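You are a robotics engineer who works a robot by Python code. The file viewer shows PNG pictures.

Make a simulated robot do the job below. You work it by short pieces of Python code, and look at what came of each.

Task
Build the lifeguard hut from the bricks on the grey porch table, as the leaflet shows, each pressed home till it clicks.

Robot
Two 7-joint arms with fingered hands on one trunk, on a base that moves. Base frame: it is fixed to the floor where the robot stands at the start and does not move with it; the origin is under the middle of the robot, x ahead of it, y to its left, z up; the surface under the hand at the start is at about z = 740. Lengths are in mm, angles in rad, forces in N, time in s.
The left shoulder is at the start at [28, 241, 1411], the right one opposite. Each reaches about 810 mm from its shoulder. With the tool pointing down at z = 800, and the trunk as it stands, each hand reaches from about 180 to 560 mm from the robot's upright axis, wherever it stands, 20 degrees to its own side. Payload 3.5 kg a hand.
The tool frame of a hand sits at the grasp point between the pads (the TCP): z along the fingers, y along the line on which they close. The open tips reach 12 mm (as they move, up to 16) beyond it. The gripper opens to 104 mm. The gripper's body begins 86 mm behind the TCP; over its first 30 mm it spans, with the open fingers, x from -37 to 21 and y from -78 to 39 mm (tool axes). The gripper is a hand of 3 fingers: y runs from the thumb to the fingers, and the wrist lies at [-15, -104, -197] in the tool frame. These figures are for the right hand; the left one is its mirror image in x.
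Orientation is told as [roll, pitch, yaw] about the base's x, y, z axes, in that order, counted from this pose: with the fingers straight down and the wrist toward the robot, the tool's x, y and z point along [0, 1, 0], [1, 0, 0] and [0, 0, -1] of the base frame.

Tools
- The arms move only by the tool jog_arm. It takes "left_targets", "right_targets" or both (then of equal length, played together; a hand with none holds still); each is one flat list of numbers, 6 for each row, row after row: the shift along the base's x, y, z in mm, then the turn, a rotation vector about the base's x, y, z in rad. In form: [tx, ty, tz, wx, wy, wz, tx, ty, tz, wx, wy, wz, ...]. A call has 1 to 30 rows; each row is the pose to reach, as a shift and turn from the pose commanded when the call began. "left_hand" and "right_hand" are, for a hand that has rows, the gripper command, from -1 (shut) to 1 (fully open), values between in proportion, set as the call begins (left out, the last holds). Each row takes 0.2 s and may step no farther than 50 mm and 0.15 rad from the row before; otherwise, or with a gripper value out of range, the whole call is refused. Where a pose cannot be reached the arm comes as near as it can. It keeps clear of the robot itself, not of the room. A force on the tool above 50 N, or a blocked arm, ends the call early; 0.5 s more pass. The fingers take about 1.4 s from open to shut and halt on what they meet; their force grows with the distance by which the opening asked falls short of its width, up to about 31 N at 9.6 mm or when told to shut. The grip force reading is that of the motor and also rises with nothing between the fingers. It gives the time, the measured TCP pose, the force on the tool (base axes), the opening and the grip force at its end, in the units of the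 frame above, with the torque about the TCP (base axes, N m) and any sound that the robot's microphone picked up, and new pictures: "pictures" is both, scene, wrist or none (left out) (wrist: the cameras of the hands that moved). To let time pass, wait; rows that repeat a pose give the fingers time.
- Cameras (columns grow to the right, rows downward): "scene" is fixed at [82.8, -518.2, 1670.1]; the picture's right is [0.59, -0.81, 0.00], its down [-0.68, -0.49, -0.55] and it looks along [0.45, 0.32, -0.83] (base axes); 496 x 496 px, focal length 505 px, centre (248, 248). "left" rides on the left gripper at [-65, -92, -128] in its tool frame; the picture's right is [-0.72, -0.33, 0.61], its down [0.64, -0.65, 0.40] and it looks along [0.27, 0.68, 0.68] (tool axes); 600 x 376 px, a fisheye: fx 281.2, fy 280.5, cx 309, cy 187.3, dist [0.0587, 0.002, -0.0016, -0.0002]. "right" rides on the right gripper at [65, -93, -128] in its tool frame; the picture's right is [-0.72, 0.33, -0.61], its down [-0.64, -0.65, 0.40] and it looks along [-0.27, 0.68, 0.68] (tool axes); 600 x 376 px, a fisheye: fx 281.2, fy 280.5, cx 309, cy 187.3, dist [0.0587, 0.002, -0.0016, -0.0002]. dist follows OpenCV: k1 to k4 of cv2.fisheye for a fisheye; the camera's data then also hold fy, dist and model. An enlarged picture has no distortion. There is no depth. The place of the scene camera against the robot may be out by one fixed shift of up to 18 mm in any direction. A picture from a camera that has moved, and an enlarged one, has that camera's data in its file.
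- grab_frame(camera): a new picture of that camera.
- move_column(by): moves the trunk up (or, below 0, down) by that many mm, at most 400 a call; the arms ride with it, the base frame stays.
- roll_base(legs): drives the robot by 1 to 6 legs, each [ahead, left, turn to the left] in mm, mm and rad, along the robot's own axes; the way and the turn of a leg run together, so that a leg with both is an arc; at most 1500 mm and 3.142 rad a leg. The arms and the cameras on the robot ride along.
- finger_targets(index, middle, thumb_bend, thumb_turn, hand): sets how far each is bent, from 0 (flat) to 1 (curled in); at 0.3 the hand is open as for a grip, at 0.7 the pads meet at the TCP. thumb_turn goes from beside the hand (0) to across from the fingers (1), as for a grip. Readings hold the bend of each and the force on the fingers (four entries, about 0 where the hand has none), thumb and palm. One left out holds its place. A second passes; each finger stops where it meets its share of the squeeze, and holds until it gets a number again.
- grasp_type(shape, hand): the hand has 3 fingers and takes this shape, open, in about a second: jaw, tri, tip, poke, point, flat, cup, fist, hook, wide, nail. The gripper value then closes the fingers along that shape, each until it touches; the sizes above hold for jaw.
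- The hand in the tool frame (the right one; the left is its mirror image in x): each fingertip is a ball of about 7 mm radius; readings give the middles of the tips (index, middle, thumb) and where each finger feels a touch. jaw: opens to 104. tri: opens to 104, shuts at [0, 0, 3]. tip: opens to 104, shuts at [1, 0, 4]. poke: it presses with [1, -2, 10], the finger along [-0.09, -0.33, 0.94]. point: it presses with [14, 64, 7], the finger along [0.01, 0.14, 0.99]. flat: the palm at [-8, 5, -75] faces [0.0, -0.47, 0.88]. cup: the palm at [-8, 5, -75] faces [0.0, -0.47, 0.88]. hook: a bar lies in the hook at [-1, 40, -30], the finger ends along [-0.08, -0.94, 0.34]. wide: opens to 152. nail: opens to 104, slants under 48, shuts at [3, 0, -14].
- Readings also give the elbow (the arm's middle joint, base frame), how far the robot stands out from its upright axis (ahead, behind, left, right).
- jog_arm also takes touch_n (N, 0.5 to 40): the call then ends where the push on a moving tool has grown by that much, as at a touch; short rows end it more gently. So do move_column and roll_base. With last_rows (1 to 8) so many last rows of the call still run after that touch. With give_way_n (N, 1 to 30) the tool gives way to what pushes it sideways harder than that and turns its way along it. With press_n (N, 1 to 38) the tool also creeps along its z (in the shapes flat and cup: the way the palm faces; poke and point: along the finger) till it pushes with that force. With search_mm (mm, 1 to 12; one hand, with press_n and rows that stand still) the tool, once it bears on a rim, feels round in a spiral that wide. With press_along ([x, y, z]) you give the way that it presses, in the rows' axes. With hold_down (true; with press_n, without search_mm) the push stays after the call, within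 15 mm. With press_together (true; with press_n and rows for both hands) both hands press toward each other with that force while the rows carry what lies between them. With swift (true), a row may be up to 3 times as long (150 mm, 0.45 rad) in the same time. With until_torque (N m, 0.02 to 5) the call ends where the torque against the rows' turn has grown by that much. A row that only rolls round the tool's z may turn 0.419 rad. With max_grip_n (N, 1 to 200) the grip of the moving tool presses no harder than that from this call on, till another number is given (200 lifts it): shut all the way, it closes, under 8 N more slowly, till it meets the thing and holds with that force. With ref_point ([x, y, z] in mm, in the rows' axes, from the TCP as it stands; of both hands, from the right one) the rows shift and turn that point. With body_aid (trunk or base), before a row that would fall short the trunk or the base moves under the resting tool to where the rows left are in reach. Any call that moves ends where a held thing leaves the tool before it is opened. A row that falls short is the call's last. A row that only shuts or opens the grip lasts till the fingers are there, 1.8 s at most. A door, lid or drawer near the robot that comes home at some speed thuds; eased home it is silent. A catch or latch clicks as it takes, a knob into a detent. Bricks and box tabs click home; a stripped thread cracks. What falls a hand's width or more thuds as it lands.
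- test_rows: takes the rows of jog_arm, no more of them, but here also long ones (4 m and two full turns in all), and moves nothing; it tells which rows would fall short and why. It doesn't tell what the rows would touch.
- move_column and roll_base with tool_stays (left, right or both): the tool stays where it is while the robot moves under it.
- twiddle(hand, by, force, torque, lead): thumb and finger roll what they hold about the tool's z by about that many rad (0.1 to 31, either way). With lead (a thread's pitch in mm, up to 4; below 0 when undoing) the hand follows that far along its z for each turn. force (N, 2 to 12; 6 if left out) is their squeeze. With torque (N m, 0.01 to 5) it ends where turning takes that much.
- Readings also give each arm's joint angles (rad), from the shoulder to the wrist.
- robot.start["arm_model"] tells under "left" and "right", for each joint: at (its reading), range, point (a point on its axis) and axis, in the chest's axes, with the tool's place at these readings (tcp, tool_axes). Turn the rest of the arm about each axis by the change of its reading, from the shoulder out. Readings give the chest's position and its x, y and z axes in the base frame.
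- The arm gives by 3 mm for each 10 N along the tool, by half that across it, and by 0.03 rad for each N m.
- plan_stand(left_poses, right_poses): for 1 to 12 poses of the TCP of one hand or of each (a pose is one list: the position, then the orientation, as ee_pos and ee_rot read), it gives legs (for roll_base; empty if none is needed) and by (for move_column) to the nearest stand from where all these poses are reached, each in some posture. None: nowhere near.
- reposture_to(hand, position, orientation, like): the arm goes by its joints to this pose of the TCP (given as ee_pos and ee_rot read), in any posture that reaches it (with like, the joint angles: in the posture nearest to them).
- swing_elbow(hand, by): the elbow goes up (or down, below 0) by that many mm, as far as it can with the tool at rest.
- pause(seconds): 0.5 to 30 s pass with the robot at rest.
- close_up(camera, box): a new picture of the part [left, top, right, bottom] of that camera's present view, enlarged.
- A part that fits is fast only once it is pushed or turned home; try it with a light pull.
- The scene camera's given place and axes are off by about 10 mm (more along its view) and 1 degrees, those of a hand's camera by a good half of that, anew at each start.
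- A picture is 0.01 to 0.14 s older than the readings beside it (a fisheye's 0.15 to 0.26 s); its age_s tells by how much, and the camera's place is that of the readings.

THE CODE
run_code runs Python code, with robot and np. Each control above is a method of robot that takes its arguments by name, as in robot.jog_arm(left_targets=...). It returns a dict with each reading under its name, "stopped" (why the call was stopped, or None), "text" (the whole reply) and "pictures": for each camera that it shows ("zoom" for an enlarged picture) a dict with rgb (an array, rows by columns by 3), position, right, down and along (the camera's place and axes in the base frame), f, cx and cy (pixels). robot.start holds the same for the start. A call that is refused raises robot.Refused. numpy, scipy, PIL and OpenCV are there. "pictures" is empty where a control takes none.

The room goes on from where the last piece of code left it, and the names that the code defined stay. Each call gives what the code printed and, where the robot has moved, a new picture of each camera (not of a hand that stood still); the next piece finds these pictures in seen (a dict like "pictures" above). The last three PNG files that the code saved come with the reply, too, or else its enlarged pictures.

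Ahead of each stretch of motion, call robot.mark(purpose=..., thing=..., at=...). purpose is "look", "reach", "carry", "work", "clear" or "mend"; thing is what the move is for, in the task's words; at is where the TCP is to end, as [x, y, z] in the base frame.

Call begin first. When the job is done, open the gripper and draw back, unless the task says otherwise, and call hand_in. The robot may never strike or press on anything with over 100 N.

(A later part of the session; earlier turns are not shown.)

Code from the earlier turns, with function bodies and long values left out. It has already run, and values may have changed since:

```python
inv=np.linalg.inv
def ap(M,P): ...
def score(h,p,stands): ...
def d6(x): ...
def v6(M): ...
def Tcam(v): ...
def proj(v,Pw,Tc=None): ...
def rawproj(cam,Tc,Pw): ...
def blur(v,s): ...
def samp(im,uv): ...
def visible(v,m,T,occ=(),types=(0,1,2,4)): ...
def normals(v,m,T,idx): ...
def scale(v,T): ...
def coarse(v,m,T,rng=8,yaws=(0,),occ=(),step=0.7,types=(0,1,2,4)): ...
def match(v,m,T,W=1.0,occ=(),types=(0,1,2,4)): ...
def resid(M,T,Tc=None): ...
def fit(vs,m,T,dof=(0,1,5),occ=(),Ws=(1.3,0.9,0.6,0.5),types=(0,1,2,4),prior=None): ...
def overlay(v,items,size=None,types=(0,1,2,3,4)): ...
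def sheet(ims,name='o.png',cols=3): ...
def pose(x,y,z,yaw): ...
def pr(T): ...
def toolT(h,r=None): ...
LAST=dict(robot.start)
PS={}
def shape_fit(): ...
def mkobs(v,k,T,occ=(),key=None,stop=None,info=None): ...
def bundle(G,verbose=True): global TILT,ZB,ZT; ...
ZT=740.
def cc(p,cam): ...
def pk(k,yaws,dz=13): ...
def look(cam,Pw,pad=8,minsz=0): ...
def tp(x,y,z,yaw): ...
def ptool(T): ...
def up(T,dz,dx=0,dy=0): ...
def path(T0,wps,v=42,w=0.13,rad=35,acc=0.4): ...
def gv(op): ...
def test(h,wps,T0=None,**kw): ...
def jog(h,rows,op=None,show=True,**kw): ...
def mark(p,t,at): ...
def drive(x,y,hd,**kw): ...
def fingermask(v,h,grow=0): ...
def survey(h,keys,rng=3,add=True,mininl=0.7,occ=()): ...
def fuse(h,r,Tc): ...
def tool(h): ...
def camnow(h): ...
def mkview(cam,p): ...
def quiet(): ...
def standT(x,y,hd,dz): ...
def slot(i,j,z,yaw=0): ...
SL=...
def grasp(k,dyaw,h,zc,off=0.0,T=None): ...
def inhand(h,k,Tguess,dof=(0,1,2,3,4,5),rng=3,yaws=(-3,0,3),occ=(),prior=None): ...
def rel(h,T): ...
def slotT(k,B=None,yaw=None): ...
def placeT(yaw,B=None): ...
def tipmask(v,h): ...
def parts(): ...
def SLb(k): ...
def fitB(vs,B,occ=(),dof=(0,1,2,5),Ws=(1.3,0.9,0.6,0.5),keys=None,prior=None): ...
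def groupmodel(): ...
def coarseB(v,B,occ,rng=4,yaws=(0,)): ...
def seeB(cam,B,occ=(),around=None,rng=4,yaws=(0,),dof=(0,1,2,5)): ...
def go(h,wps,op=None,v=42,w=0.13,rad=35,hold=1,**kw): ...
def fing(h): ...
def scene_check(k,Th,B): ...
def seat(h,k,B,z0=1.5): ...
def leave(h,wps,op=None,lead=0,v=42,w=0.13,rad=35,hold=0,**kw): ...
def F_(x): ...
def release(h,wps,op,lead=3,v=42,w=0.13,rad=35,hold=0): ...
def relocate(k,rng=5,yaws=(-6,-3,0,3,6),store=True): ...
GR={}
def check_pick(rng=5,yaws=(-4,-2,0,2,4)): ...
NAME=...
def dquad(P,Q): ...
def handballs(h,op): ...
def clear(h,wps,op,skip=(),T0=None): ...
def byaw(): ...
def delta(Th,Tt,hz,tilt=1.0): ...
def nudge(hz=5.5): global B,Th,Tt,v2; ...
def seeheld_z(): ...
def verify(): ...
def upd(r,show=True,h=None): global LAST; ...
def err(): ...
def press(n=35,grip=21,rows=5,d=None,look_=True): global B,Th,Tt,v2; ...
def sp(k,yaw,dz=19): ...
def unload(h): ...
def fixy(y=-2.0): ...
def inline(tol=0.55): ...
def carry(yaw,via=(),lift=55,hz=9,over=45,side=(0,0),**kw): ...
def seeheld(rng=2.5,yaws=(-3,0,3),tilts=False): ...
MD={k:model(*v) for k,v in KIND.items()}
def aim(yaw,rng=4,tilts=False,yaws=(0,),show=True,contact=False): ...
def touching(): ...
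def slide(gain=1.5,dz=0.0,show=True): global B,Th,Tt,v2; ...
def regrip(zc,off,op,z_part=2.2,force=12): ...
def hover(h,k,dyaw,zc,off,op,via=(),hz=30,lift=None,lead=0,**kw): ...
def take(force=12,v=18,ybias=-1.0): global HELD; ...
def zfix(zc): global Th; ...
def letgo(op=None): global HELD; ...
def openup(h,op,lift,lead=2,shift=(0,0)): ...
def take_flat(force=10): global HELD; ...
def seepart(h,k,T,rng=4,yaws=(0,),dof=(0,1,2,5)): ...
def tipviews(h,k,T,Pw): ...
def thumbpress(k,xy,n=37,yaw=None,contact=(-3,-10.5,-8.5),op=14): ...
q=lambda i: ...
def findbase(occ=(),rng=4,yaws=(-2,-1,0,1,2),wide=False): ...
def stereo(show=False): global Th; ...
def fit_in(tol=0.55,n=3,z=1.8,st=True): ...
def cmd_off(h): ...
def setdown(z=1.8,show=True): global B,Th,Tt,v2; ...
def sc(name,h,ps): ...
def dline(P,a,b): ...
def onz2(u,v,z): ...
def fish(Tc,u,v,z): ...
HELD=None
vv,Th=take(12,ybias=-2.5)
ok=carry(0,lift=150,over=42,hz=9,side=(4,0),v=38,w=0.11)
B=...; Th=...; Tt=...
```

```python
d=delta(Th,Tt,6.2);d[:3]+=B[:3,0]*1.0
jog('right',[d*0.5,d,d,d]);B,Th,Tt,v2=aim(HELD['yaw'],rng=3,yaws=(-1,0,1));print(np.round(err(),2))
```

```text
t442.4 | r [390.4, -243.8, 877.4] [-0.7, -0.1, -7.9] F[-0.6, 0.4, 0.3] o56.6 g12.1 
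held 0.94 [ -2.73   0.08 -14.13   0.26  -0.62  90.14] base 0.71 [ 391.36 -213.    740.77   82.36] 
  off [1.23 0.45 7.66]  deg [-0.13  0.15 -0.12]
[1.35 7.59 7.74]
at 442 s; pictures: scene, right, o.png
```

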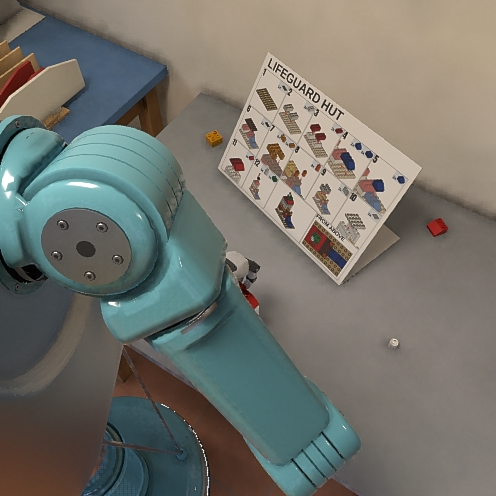

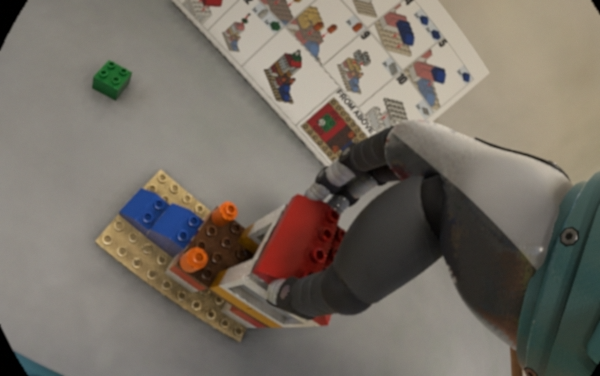

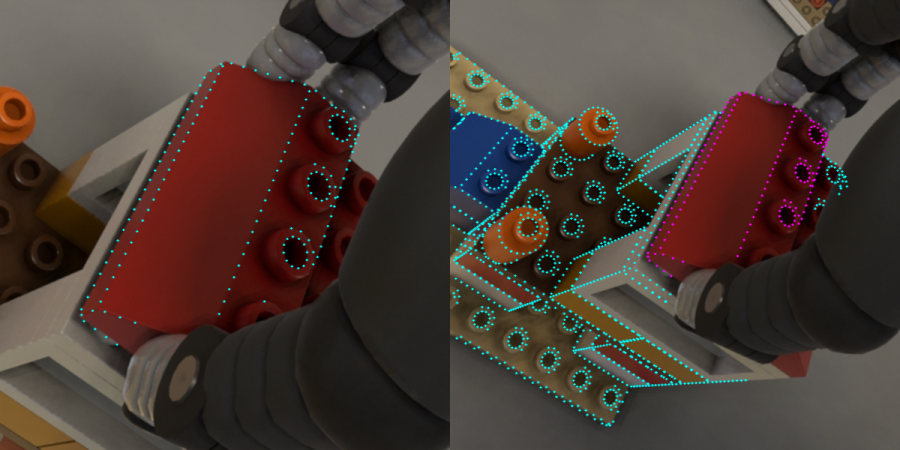

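```python
setdown(z=2.0);fing('right')
```

```text
t443.5 | r [387.0, -244.2, 874.0] [-0.7, -0.2, -7.9] F[-0.9, -0.7, 5.2] o57.8 g11.7 
held 0.88 [ -1.76  -0.38 -15.45   0.45  -0.41  88.94] base 0.79 [ 390.4  -213.74  740.47   82.49] 
  off [-0.6  -0.14  3.36] raw [-1.43  0.63  4.77] deg [-0.26  0.3  -1.43]
  worst stud, lowest, highest [1.13 3.21 3.51]
   tips [[6.4, 36.7, 4.4], [-10.9, 35.7, 3.6], [1.4, -36.7, 2.7]] [6.9, 4.1, 0.1, 0.1, 11.7, 0.1] [[5.1, 31.4, 4.3], [-11.2, 30.9, 4.2], [0.8, -32.5, 2.7]]
at 444 s; pictures: scene, right, o.png
```

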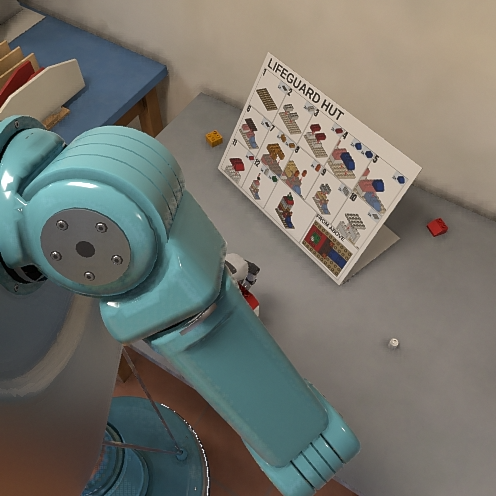

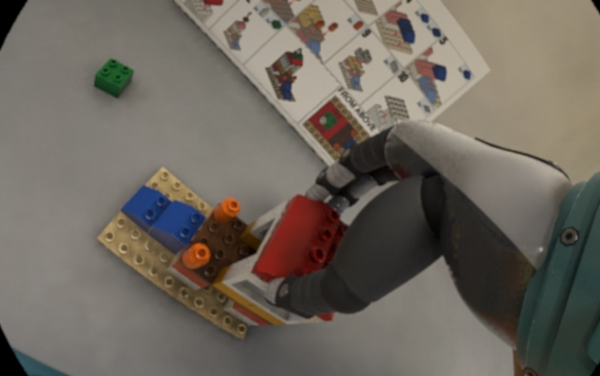

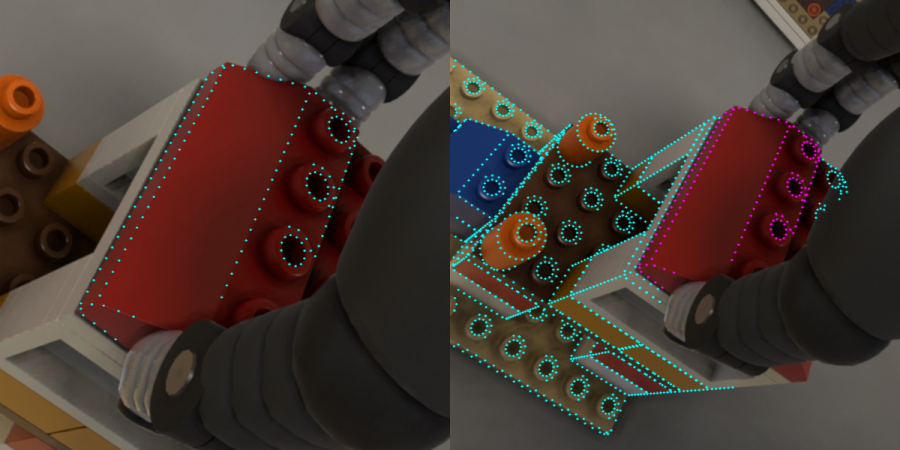

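```python
for i in range(2):
    Th,info,v=seeheld(rng=2,yaws=(-1.5,0,1.5),tilts=True);print(rel('right',Th),info)
    B,inl,v2=seeB('right',B,[(MD['rs2'],Th)],(B@SL['rs2'])[:3,3]+np.array([[x,y,z] for x in(-48,48) for y in(-48,48) for z in(-10,10)]),2,(0,));Tt=slotT('rs2',B,HELD['yaw'])
    print(pr(B),q(inl),np.round(pr(inv(Tt)@Th),2))
sheet([overlay(v,[],800),overlay(v,[(MD['rs2'],Th),(MD['wplate'],B@SL['wplate'],(255,0,255))],800,types=(1,2))])
```

```text
[ -2.53   0.19 -14.15   0.32  -0.41  89.  ] {'n': 158, 'nvis': 160, 'inl': 0.93, 'med': 0.057}
[ 390.34 -213.73  740.54    0.      0.     82.49] 0.7641228939544104 [ 0.37  1.3   4.58  0.13  0.31 -1.38]
[ -2.46   0.19 -14.25   0.34  -0.43  88.99] {'n': 159, 'nvis': 160, 'inl': 0.93, 'med': 0.045}
[ 390.34 -213.73  740.54    0.      0.     82.49] 0.7740336967294351 [ 0.37  1.23  4.48  0.15  0.28 -1.39]
at 444 s; pictures: o.png
```

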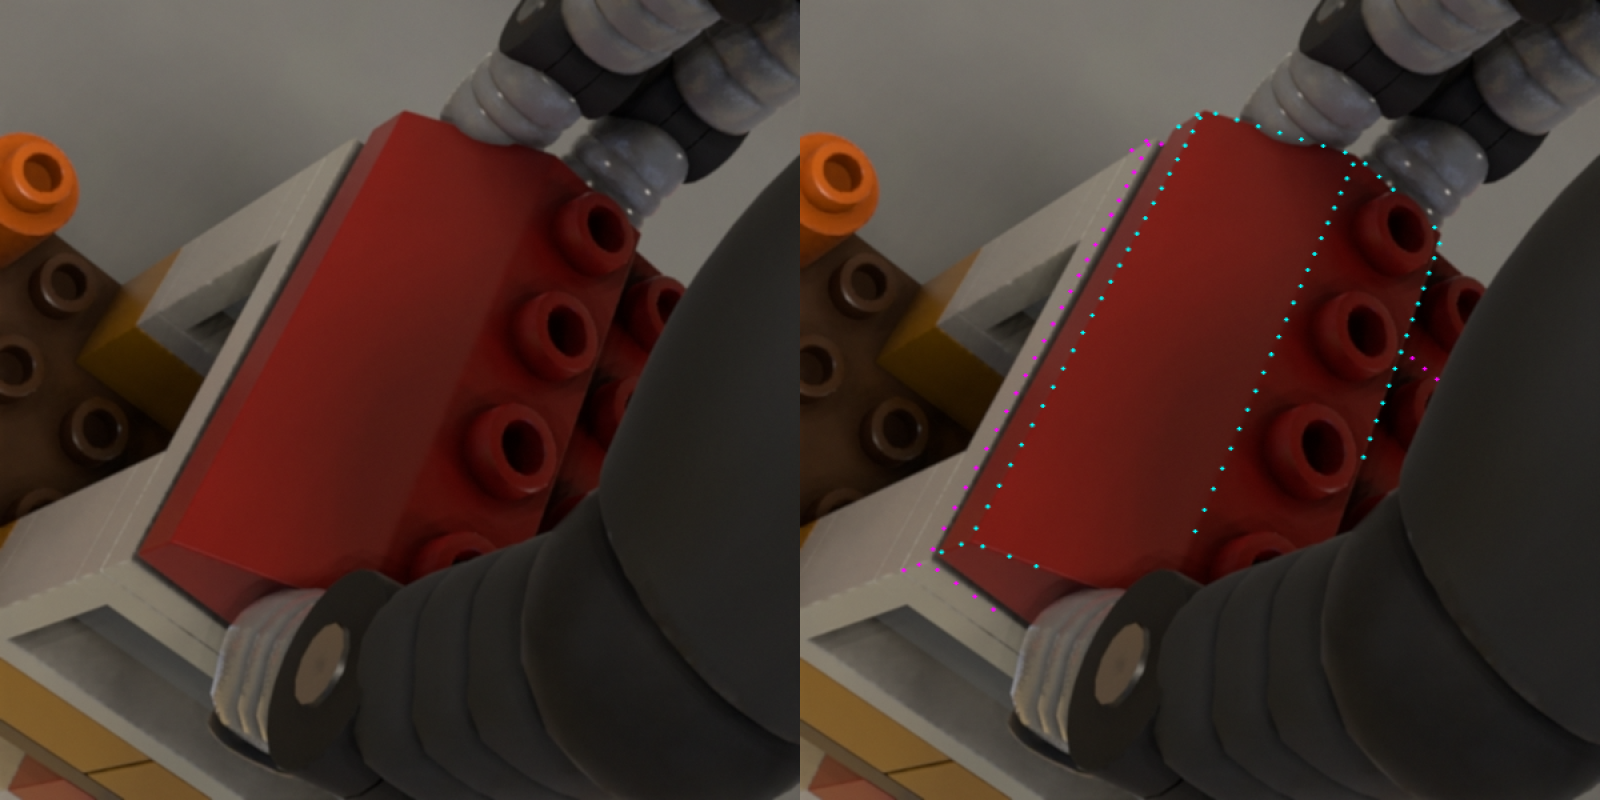

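```python
slide(1.25,dz=0.4);fing('right')
```

```text
t444.2 | r [390.0, -246.8, 872.7] [-0.7, -0.2, -6.1] F[-1.6, -1.0, 4.3] o57.9 g11.9 
held 0.94 [ -2.46   0.11 -14.67   0.46  -0.48  88.6 ] base 0.77 [ 391.05 -214.36  740.42   82.85] 
  off [ 0.23 -0.35  3.25] raw [-0.06 -0.09  3.74] deg [-0.2   0.33 -0.31]
  worst stud, lowest, highest [0.55 3.09 3.41]
   tips [[6.4, 36.7, 4.4], [-10.9, 35.7, 3.6], [0.9, -37.9, 3.0]] [6.9, 4.0, 0.0, 0.0, 12.0, 0.0] [[5.4, 31.3, 3.7], [-11.6, 31.2, 4.0], [1.0, -32.5, 3.0]]
at 444 s; pictures: scene, o.png
```

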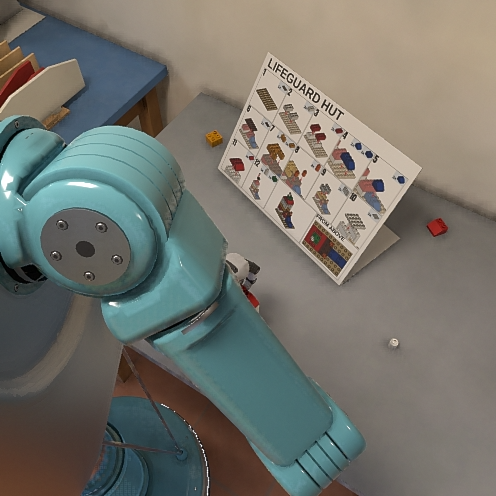

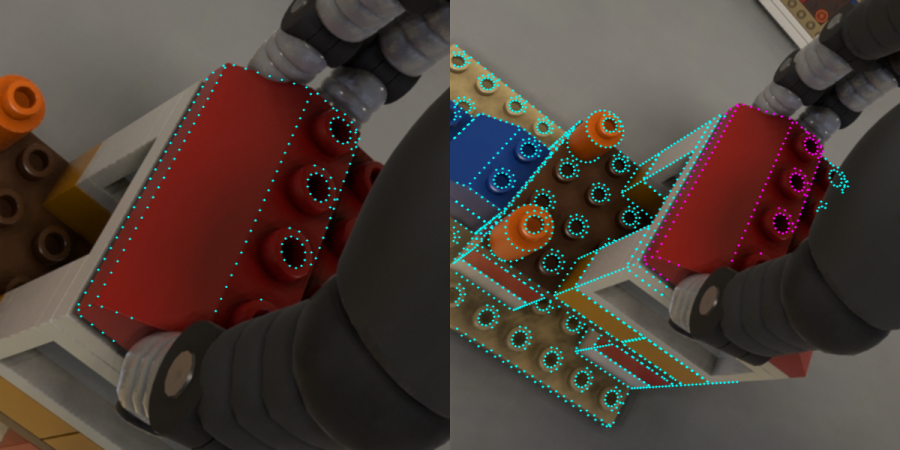

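```python
ok=press(34,22,d=[-0.8,-0.5,0,0,0,0],rows=5);print(ok)
```

```text
t445.5 | r [390.5, -245.3, 865.3] [-0.5, -0.6, -6.4] F[-1.7, -2.8, 30.1] o55.1 g22.1 [('heard', 'click')]
   tips [[5.4, 34.6, 4.0], [-11.4, 34.6, 2.4], [0.3, -38.1, 3.3]] [14.7, 8.1, 0.0, 0.1, 24.5, 0.1] [[6.4, 30.3, 3.0], [-11.7, 30.6, 3.0], [-0.1, -33.1, 2.8]]
held 0.92 [ -3.37  -0.56 -11.62   0.77  -0.2   88.86] base 0.76 [ 391.42 -213.79  739.24   82.64] 
  off [-0.09 -0.12  0.14]  deg [-0.18  0.22 -0.12]
worst stud, lowest, highest [0.2  0.03 0.25]
True
at 445 s; pictures: scene, right, 1354_zoom.png, 1355_zoom.png, 1356_zoom.png
```

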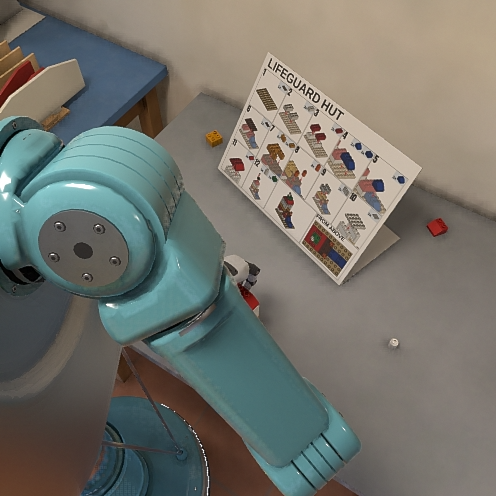

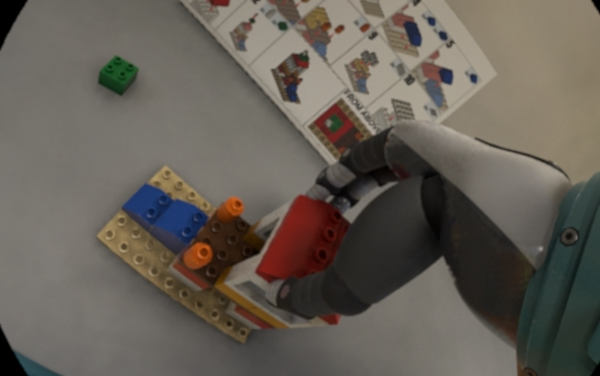

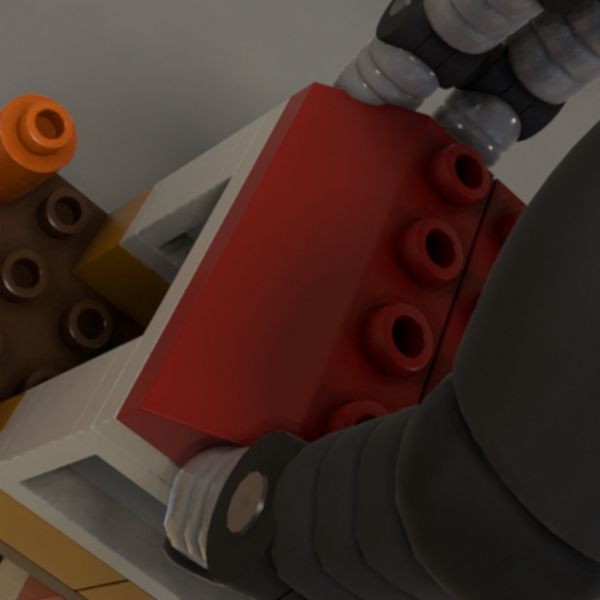

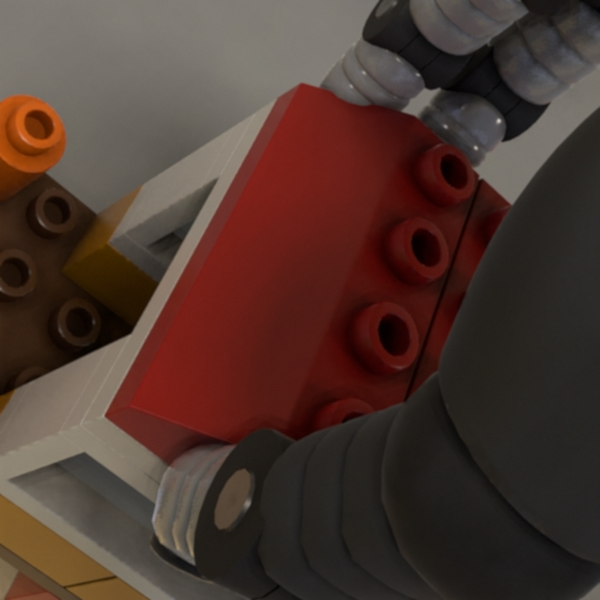

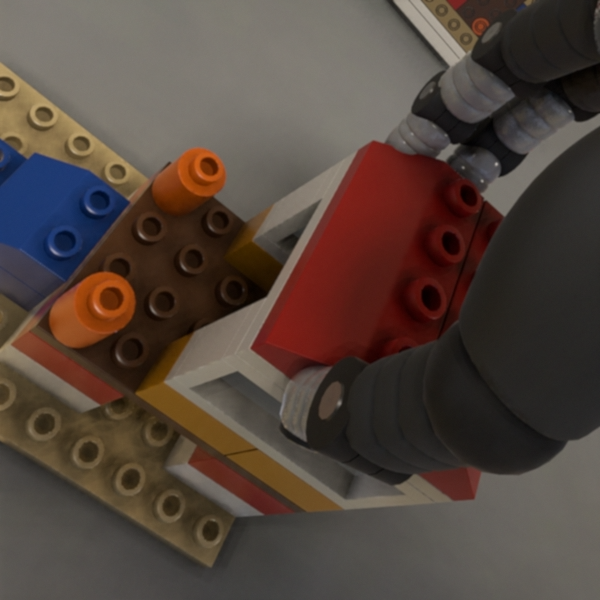

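```python
PS['base']=pose(B[0,3],B[1,3],ZT,pr(B)[5])
letgo();openup('right',82,32)
GR.clear();ok=hover('right','green',0,18.5,-1.0,50,via=[tp(440,-150,900,2)],hz=26)
if ok: check_pick();print(LAST['right_joint angles'])
```

```text
t446.1 | r [389.4, -246.7, 870.0] [-0.7, -0.2, -6.2] F[0.4, -0.2, -1.4] o55.1 g12.9 
t448.5 | r [389.5, -246.9, 901.5] [-0.7, -0.2, -6.2] F[0.7, 0.0, 0.4] o82.4 g0.1 
[501.77 -34.58 758.79  -0.01  -0.05   9.65] every row is in reach {'rs2': 11.7, 'rs1': 14.2, 'wplate': 30.7, 'win2': 37.0}
t450.8 | r [499.9, -34.8, 785.8] [-0.2, -0.1, 9.5] F[0.3, 0.0, -0.4] o49.7 g0.1 
   miss [-0.83 -0.28  2.26]
hand green [-1.47  0.9  -0.15 -0.17] {'n': 145, 'nvis': 145, 'inl': 0.97, 'med': 0.044}
scene green [2.09 1.46 1.78] 0.46
[0.293, 0.141, -0.7, 1.037, -0.386, -0.887, 1.316]
at 451 s; pictures: scene, right, o.png
```

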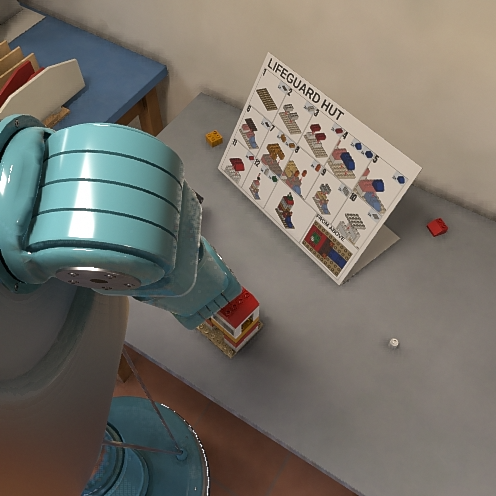

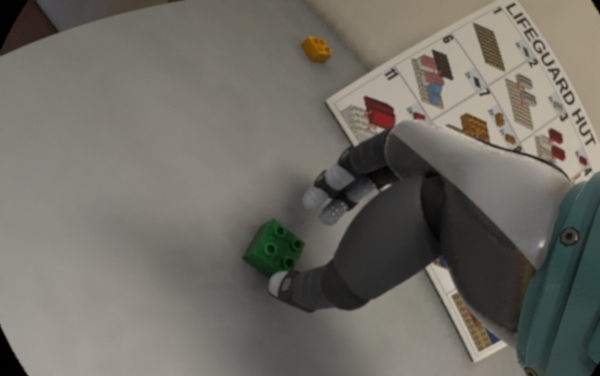

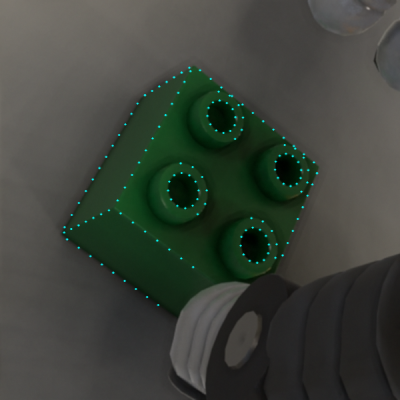

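```python
vv,Th=take(11,ybias=-2.5)
sheet([overlay(vv,[(MD['green'],Th)],600)])
```

```text
t452.1 | r [503.1, -35.2, 759.5] [0.3, 0.1, 9.5] F[-0.5, -0.3, 0.0] o49.7 g0.2 
   z by picture 740.81
   last correction [ 0.36  0.82 -0.97] 0.97
t453.6 | r [503.0, -34.2, 757.7] [0.3, 0.1, 9.5] F[0.0, -0.1, 0.6] o27.7 g10.7 
   tips [[5.8, 19.9, 3.3], [-11.6, 19.5, 4.0], [-0.1, -22.5, 2.8]] [5.5, 3.4, 0.0, 0.0, 8.7, 0.0] [[5.6, 15.1, 4.1], [-11.3, 15.1, 3.4], [0.6, -16.5, 2.9]]
in hand [ -4.08  -0.74 -16.52   0.36   0.15  -0.01] {'n': 110, 'nvis': 110, 'inl': 0.95, 'med': 0.04} z over table 17.2
at 454 s; pictures: scene, right, o.png
```

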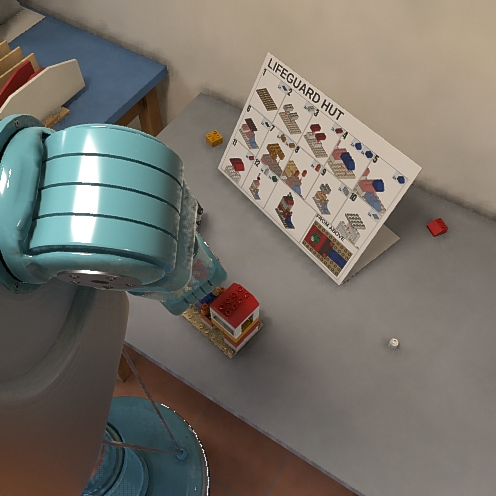

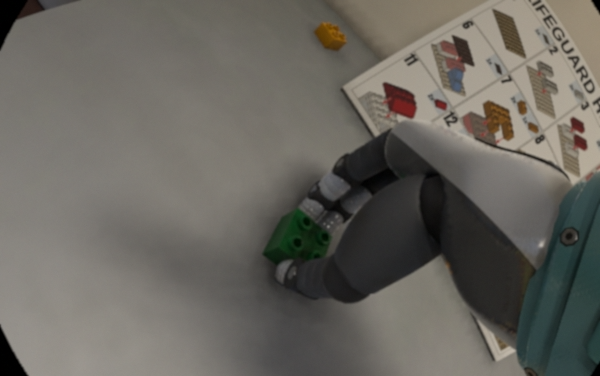

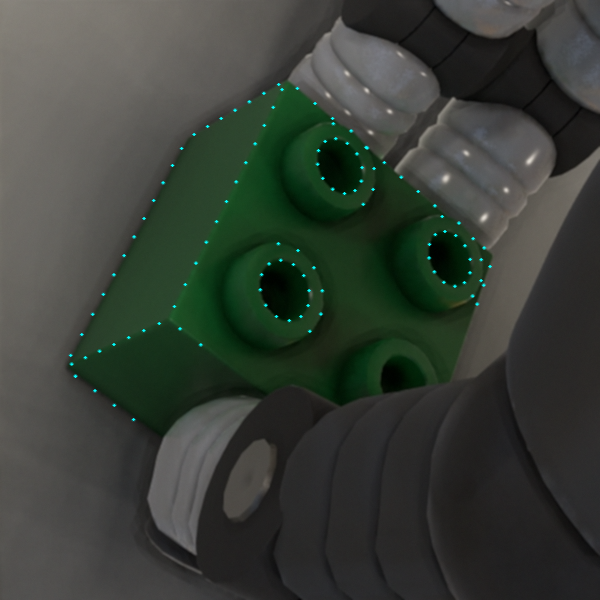

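```python
HELD['yaw']=byaw()+90;t0=placeT(HELD['yaw']);c=tool('right')
wps=[up(c,45,-5,-8),tp(445,-150,915,45),up(t0,30),up(t0,10)]
tx=test('right',wps+[t0]).split('\n')[0];cl=clear('right',wps,32);print(ptool(t0),tx,cl)
if tx.startswith('every') and min(cl.values())>3:
    mark('carry',NAME['green'],t0);go('right',wps,hold=2,rad=40,v=38,w=0.11)
    B,Th,Tt,v2=aim(HELD['yaw'],rng=4,yaws=(-1,0,1));print(np.round(err(),2),LAST['right_joint angles'])
```

```text
[ 384.94 -257.28  891.12   -0.36   -0.15   82.65] every row is in reach {'rs1': 5.8, 'rs2': 5.8, 'wplate': 25.0, 'win1': 31.4}
t457.2 | r [388.0, -255.1, 902.0] [-0.5, -0.3, 82.8] F[-0.1, 0.3, -0.4] o26.2 g10.6 
   at [ 387.16 -254.98  902.47   -0.55   -0.32   82.77] miss [ 2.22  2.3   1.35  0.15 -0.2   0.11]
held 0.98 [ -2.86  -1.53 -16.49  -1.55   0.57  -0.57] base 0.79 [ 392.4  -216.26  741.93   83.38] 
  off [1.63 6.   9.65]  deg [-0.5  -2.05 -1.18]
[6.41 9.33 9.98] [0.096, 1.328, -1.138, 1.984, 0.435, -0.178, 0.305]
at 457 s; pictures: scene, right, o.png
```

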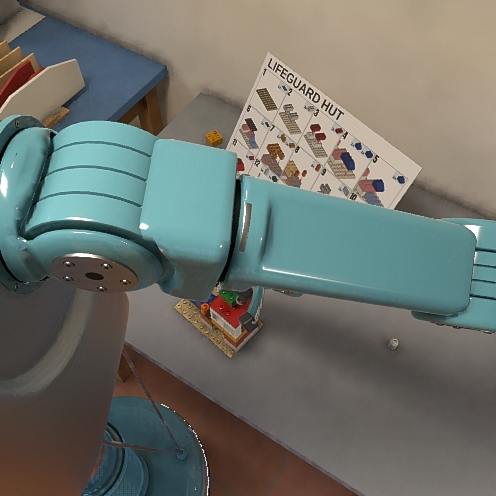

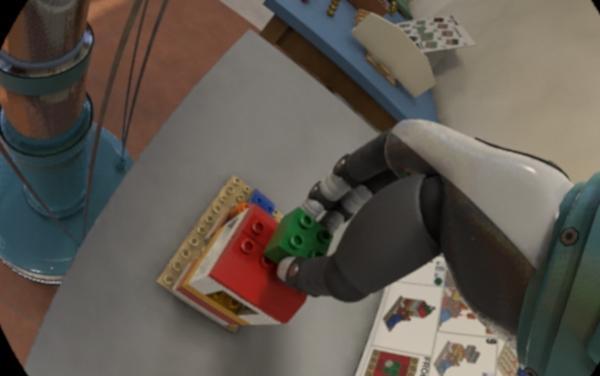

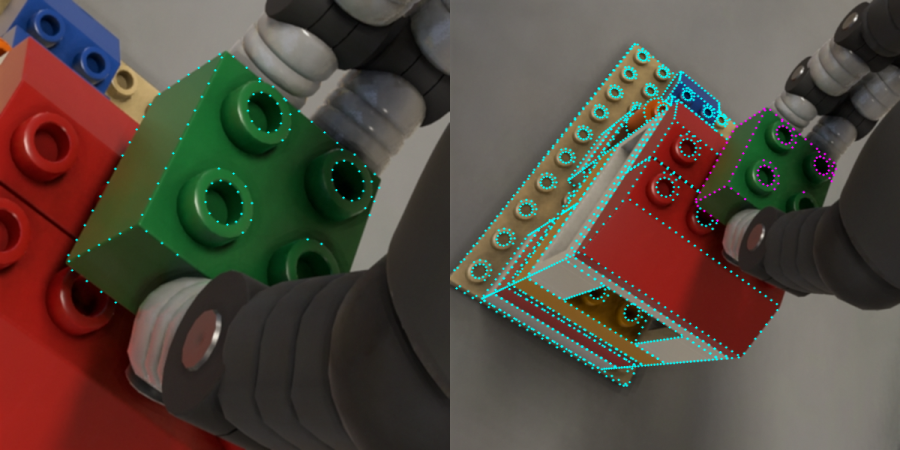

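```python
def topfit(keys=('rs1','rs2','wplate'),show=False):
    """tie the slot to the nearest built parts rather than to the whole tall model"""
    global B,Tt
    h,k=HELD['h'],HELD['k'];v=look(h,np.concatenate([ap(B@SL[p],MD[p]['box']) for p in keys[:2]]),pad=4);v['mask']=tipmask(v,h)
    B2,inl=fitB([v2,v],B,[(MD[k],Th)],dof=range(6),prior=np.array([0,0,0,30,30,0]))
    B3,inl3=fitB([v],B2,[(MD[k],Th)],dof=(0,1,5),keys=list(keys),Ws=(0.7,0.5))
    for b,i in((B,None),(B2,inl),(B3,inl3)): print('   top',np.round(pr(inv(slotT(k,b,HELD['yaw']))@Th),2),'' if i is None else round(q(i),2))
    B=B3;Tt=slotT(k,B,HELD['yaw'])
    if show: sheet([overlay(v,[(MD[k],Th,(255,0,255))]+[(MD[p],B@SL[p]) for p in keys],700)])
nudge(6.0);topfit(show=True);stereo();print(np.round(err(),2))
```

```text
t458.0 | r [385.9, -261.9, 898.6] [1.7, -0.3, 83.8] F[-1.2, 0.2, 0.1] o26.2 g10.8 
held 0.96 [ -2.61  -1.63 -16.77  -1.54   0.47  -0.49] base 0.77 [ 391.19 -216.8   741.3    83.4 ] 
  off [ 0.72 -0.18  6.01]  deg [-0.08  0.08 -0.14]
   top [-0.09 -0.73  6.01  0.07  0.08 -0.14] 
   top [-0.15 -0.38  6.39 -0.11  0.12 -0.09] 0.85
   top [-0.13 -0.36  6.39 -0.11  0.12  0.01] 0.96
   stereo [103, 113] [112, 165] off [-0.11 -0.94  7.33] [-0.4  -0.15 -0.  ] in hand z -15.84
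[0.95 7.25 7.41]
at 458 s; pictures: scene, right, o.png
```

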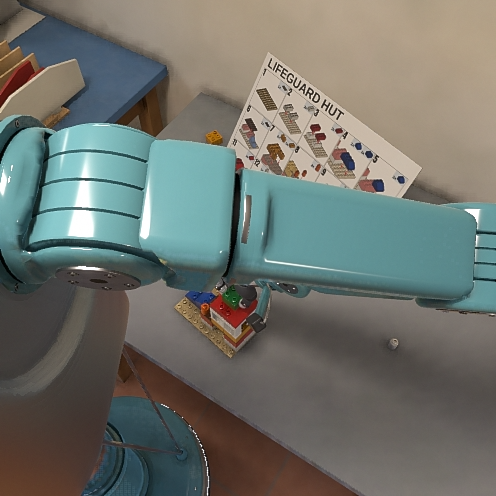

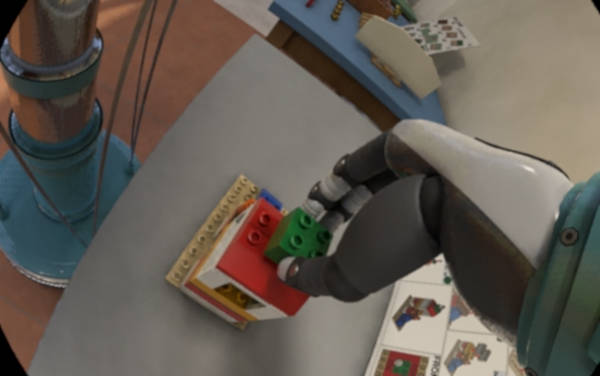

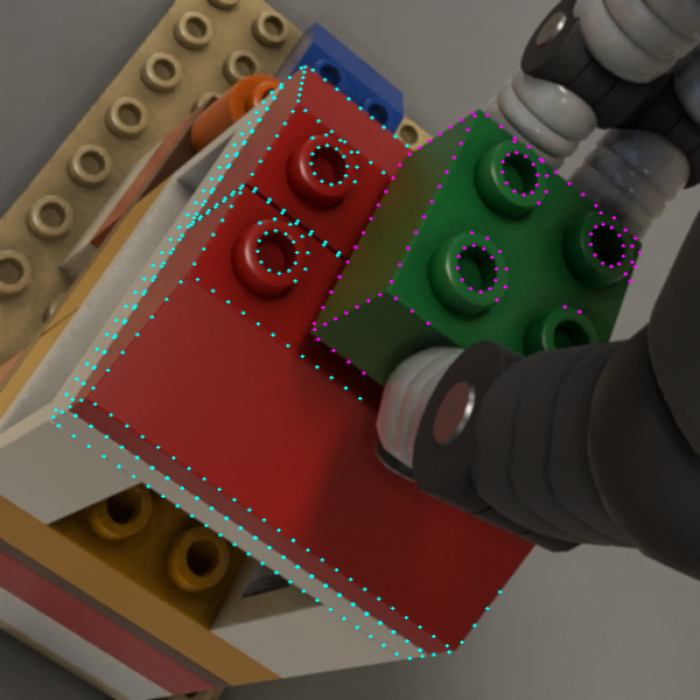

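```python
Th=Th.copy();Th[:3,3]=Tt[:3,3]+[0.1,-0.5,6.8]
setdown(z=2.0,show=False);topfit(show=True);print(np.round(err(),2));stereo();print(np.round(err(),2))
```

```text
t459.0 | r [383.5, -262.1, 895.7] [1.7, -0.9, 84.2] F[2.1, -1.4, 7.7] o26.2 g11.0 
held 0.98 [ -3.03  -1.74 -15.84  -1.86   0.47  -0.35] base 0.74 [ 391.16 -216.17  741.61   83.33] 
  off [-0.3  -1.57  3.84] raw [-0.19 -1.43  3.62] deg [ 0.45 -0.16  0.54]
  worst stud, lowest, highest [1.68 3.76 3.92]
   top [-1.59  0.12  3.84 -0.11 -0.46  0.54] 
   top [-1.52  0.43  4.23 -0.25 -0.34  0.57] 0.84
   top [-1.52  0.47  4.23 -0.25 -0.34  0.62] 0.95
[1.7  4.14 4.31]
   stereo [109, 121] [112, 165] off [-0.62 -1.51  4.24] [ 0.26 -0.31  0.73] in hand z -15.82
[1.76 4.16 4.32]
at 459 s; pictures: scene, right, o.png
```

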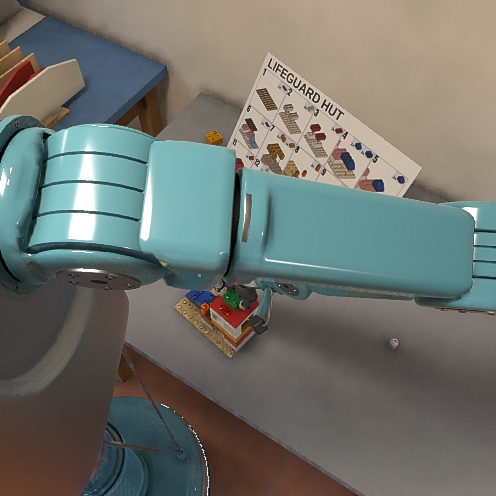

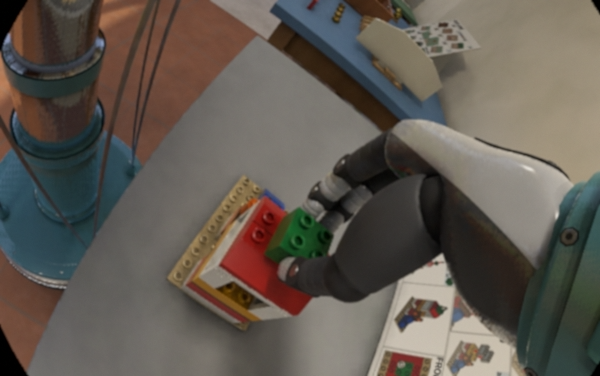

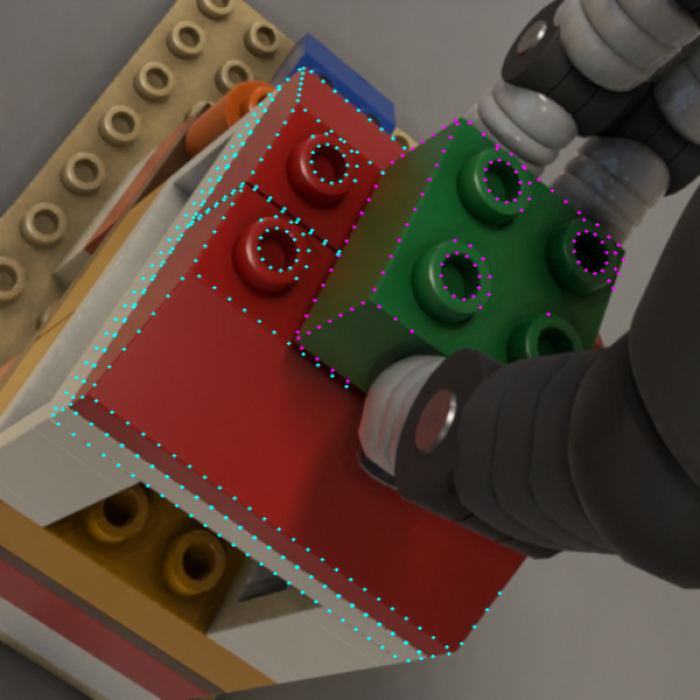

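```python
d=np.r_[0.6*1.2+0.5,1.5*1.15-0.2,1.5,0,0,np.radians(-0.7)]
jog('right',[[0.3,0,1.8,0,0,0],d+[0,0,0.5,0,0,0],d,d]);B,Th,Tt,v2=aim(HELD['yaw'],rng=3,yaws=(-1,0,1),show=False);topfit(show=True);stereo();print(np.round(err(),2))
```

```text
t459.9 | r [384.7, -261.1, 894.1] [1.8, -0.9, 83.2] F[0.1, 0.0, 1.1] o27.5 g10.8 
held 0.98 [ -2.89  -1.81 -16.49  -1.96   0.37  -0.18] base 0.76 [ 391.82 -216.72  740.82   83.24] 
  off [ 0.35 -0.17  3.3 ]  deg [ 0.45 -0.23 -0.17]
   top [-0.12 -0.36  3.3  -0.18 -0.47 -0.17] 
   top [-0.12 -0.08  3.75 -0.3  -0.37 -0.15] 0.86
   top [-0.14 -0.05  3.75 -0.3  -0.37 -0.1 ] 0.94
   stereo [100, 109] [111, 165] off [-0.06 -0.4   4.05] [ 0.25 -0.34 -0.07] in hand z -16.19
[0.41 3.96 4.13]
at 460 s; pictures: scene, o.png
```

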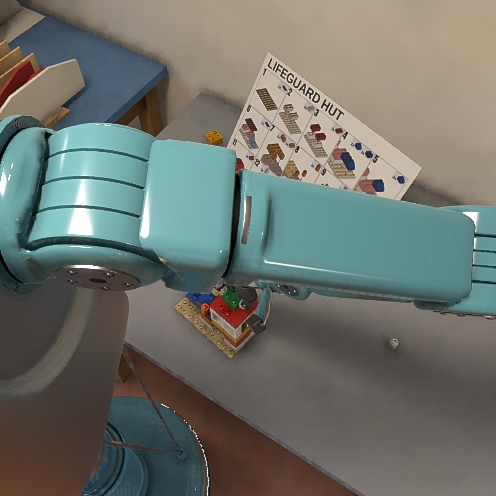

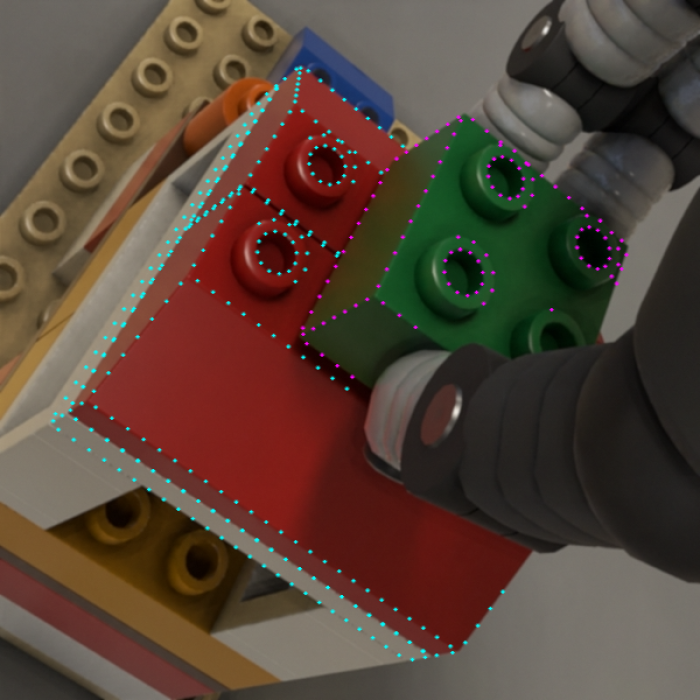

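```python
ok=press(26,20,d=[0.4,-0.2,0,0,0,0],rows=5);print(ok);topfit(show=True)
```

```text
t461.2 | r [386.5, -261.2, 888.2] [1.8, -1.2, 83.3] F[-1.0, -4.0, 26.1] o26.2 g19.9 [('heard', 'click')]
   tips [[5.4, 17.7, 3.9], [-11.4, 18.7, 3.1], [-0.4, -22.1, 2.7]] [13.0, 6.4, 0.0, 0.0, 23.4, 0.0] [[4.7, 14.7, 2.9], [-10.4, 15.2, 3.0], [-0.1, -18.4, 3.0]]
held 0.97 [ -3.87  -1.35 -14.13  -1.83   1.04  -0.39] base 0.75 [ 391.92 -216.87  740.71   83.25] 
  off [ 0.44 -0.19 -0.58]  deg [ 0.06 -0.06 -0.4 ]
worst stud, lowest, highest [ 0.55 -0.6  -0.57]
True
   top [-0.14 -0.46 -0.58 -0.05 -0.07 -0.4 ] 
   top [-0.15 -0.12 -0.05 -0.22  0.04 -0.38] 0.85
   top [-0.16 -0.1  -0.05 -0.22  0.04 -0.31] 0.91
at 461 s; pictures: scene, right, o.png
```

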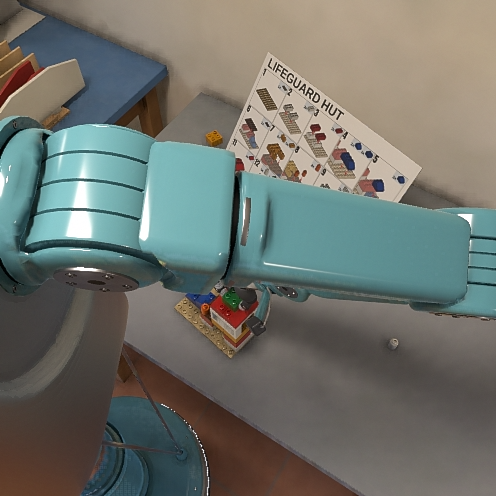

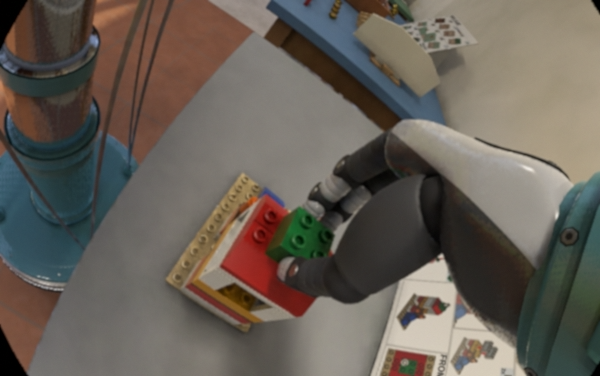

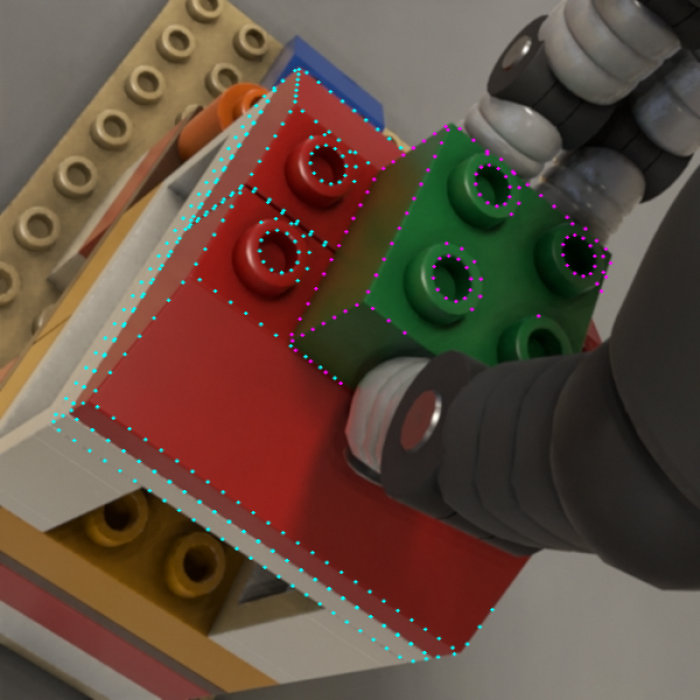

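```python
PS['base']=pose(392.0,-216.5,ZT,83.25)
letgo();openup('right',48,32)
relocate('wround',3,(0,),False)
dy=40-pr(PS['wround'])[5];g=grasp('wround',dy,'right',17,0.7);mark('reach',NAME['wround'],g)
upd(robot.grasp_type(shape='tip',hand='right'),h='right');GR.clear()
ok=hover('right','wround',dy,17,0.7,32,via=[tp(440,-365,915,65)],hz=24)
if ok: check_pick();fing('right');print(LAST['right_joint angles'],LAST['right_elbow'])
```

```text
t461.8 | r [384.9, -263.7, 891.5] [1.9, -0.6, 83.2] F[0.1, -0.1, -0.4] o24.7 g13.1 
t464.3 | r [386.8, -262.1, 925.1] [1.9, -0.9, 83.1] F[0.8, -0.6, 0.3] o44.1 g0.1 
scene wround [ 0.03 -0.01  0.  ] 0.98
t465.2 | r [386.8, -262.1, 925.2] [1.9, -0.9, 83.3] F[-0.3, 0.3, 0.6] o96.7 g0.0 
[ 540.95 -531.53  757.34   -0.04   -0.04   40.  ] right hand would fall short: row 11, 12 (row 11: the arm is stretched; short by 20.0 mm and 0.0 rad; the last pose is in reach with the trunk moved by -100.0 mm; with body_aid the robot looks for a place from which the rows are in reach) {'green': 13.3, 'rs1': 30.0, 'rs2': 32.8, 'wplate': 48.8}
at 465 s; pictures: scene, right, 1419_zoom.png
```

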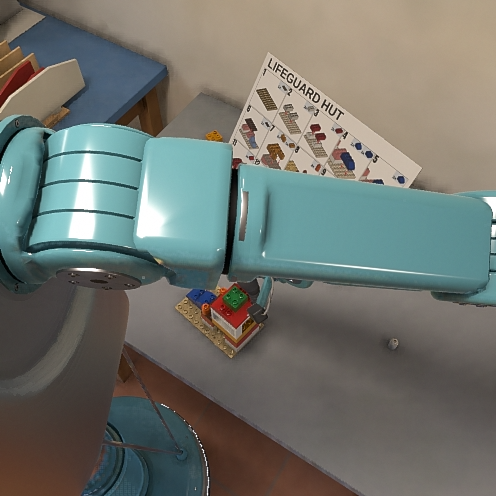

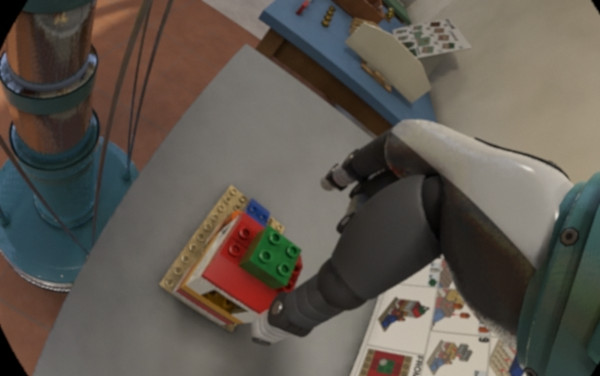

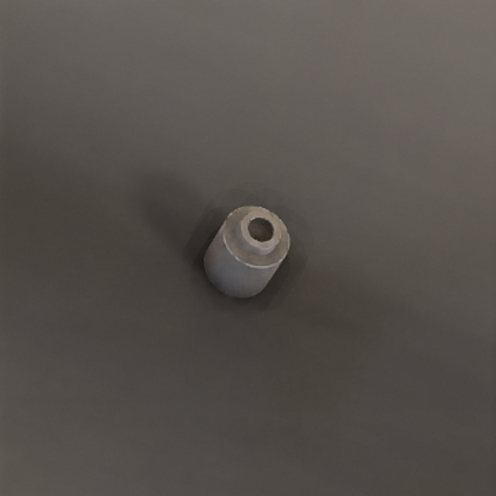

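```python
for a in(20,10,0,-10,-20):
    g=grasp('wround',a-pr(PS['wround'])[5],'right',14,0.7);print(a,test('right',[tp(440,-365,915,(83+a)/2+5),up(g,52),g]).split('\n')[0][:110],score('right',(*g[:3,3],a),[(30.9,-127.9,32.8,-10)]))
```

```text
20 every row is in reach [0.16]
10 every row is in reach [0.53]
0 every row is in reach [0.68]
-10 every row is in reach [0.78]
-20 every row is in reach [0.84]
at 469 s; pictures: scene
```

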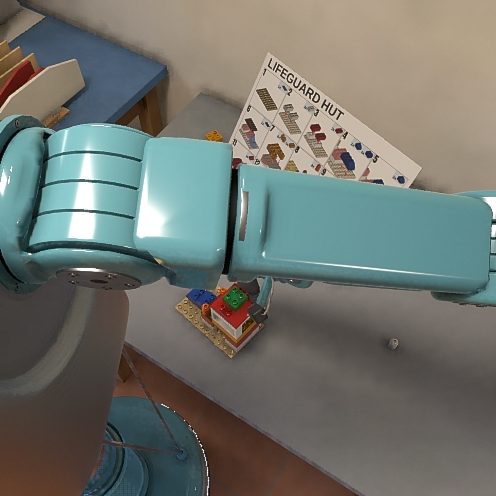

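```python
dy=5-pr(PS['wround'])[5];GR.clear()
ok=hover('right','wround',dy,17.3,0.7,32,via=[tp(440,-365,915,52)],hz=24)
if ok: check_pick();fing('right');print(LAST['right_joint angles'],LAST['right_elbow'])
```

```text
[ 540.56 -531.69  757.64   -0.01   -0.06    5.  ] every row is in reach {'green': 13.6, 'rs1': 30.3, 'rs2': 32.8, 'wplate': 49.2}
t474.2 | r [539.3, -533.0, 779.2] [0.0, -0.1, 5.0] F[0.2, 0.4, 0.7] o33.6 g0.1 
   miss [-0.92 -1.53 -1.83]
hand wround [ 0.39  0.79 -0.51  0.  ] {'n': 54, 'nvis': 54, 'inl': 0.93, 'med': 0.048}
scene wround [-5.24 -0.36  0.  ] 0.29
   tips [[1.8, 23.3, 4.4], [-8.8, -3.3, -47.4], [0.1, -24.3, 3.0]] [0.1, 0.0, 0.0, 0.0, 0.0, 0.0] None
[-0.3, 0.897, -0.372, 0.897, 0.213, 0.049, 1.108] [278.3, -531.3, 1205.4]
at 474 s; pictures: scene, right, o.png
```

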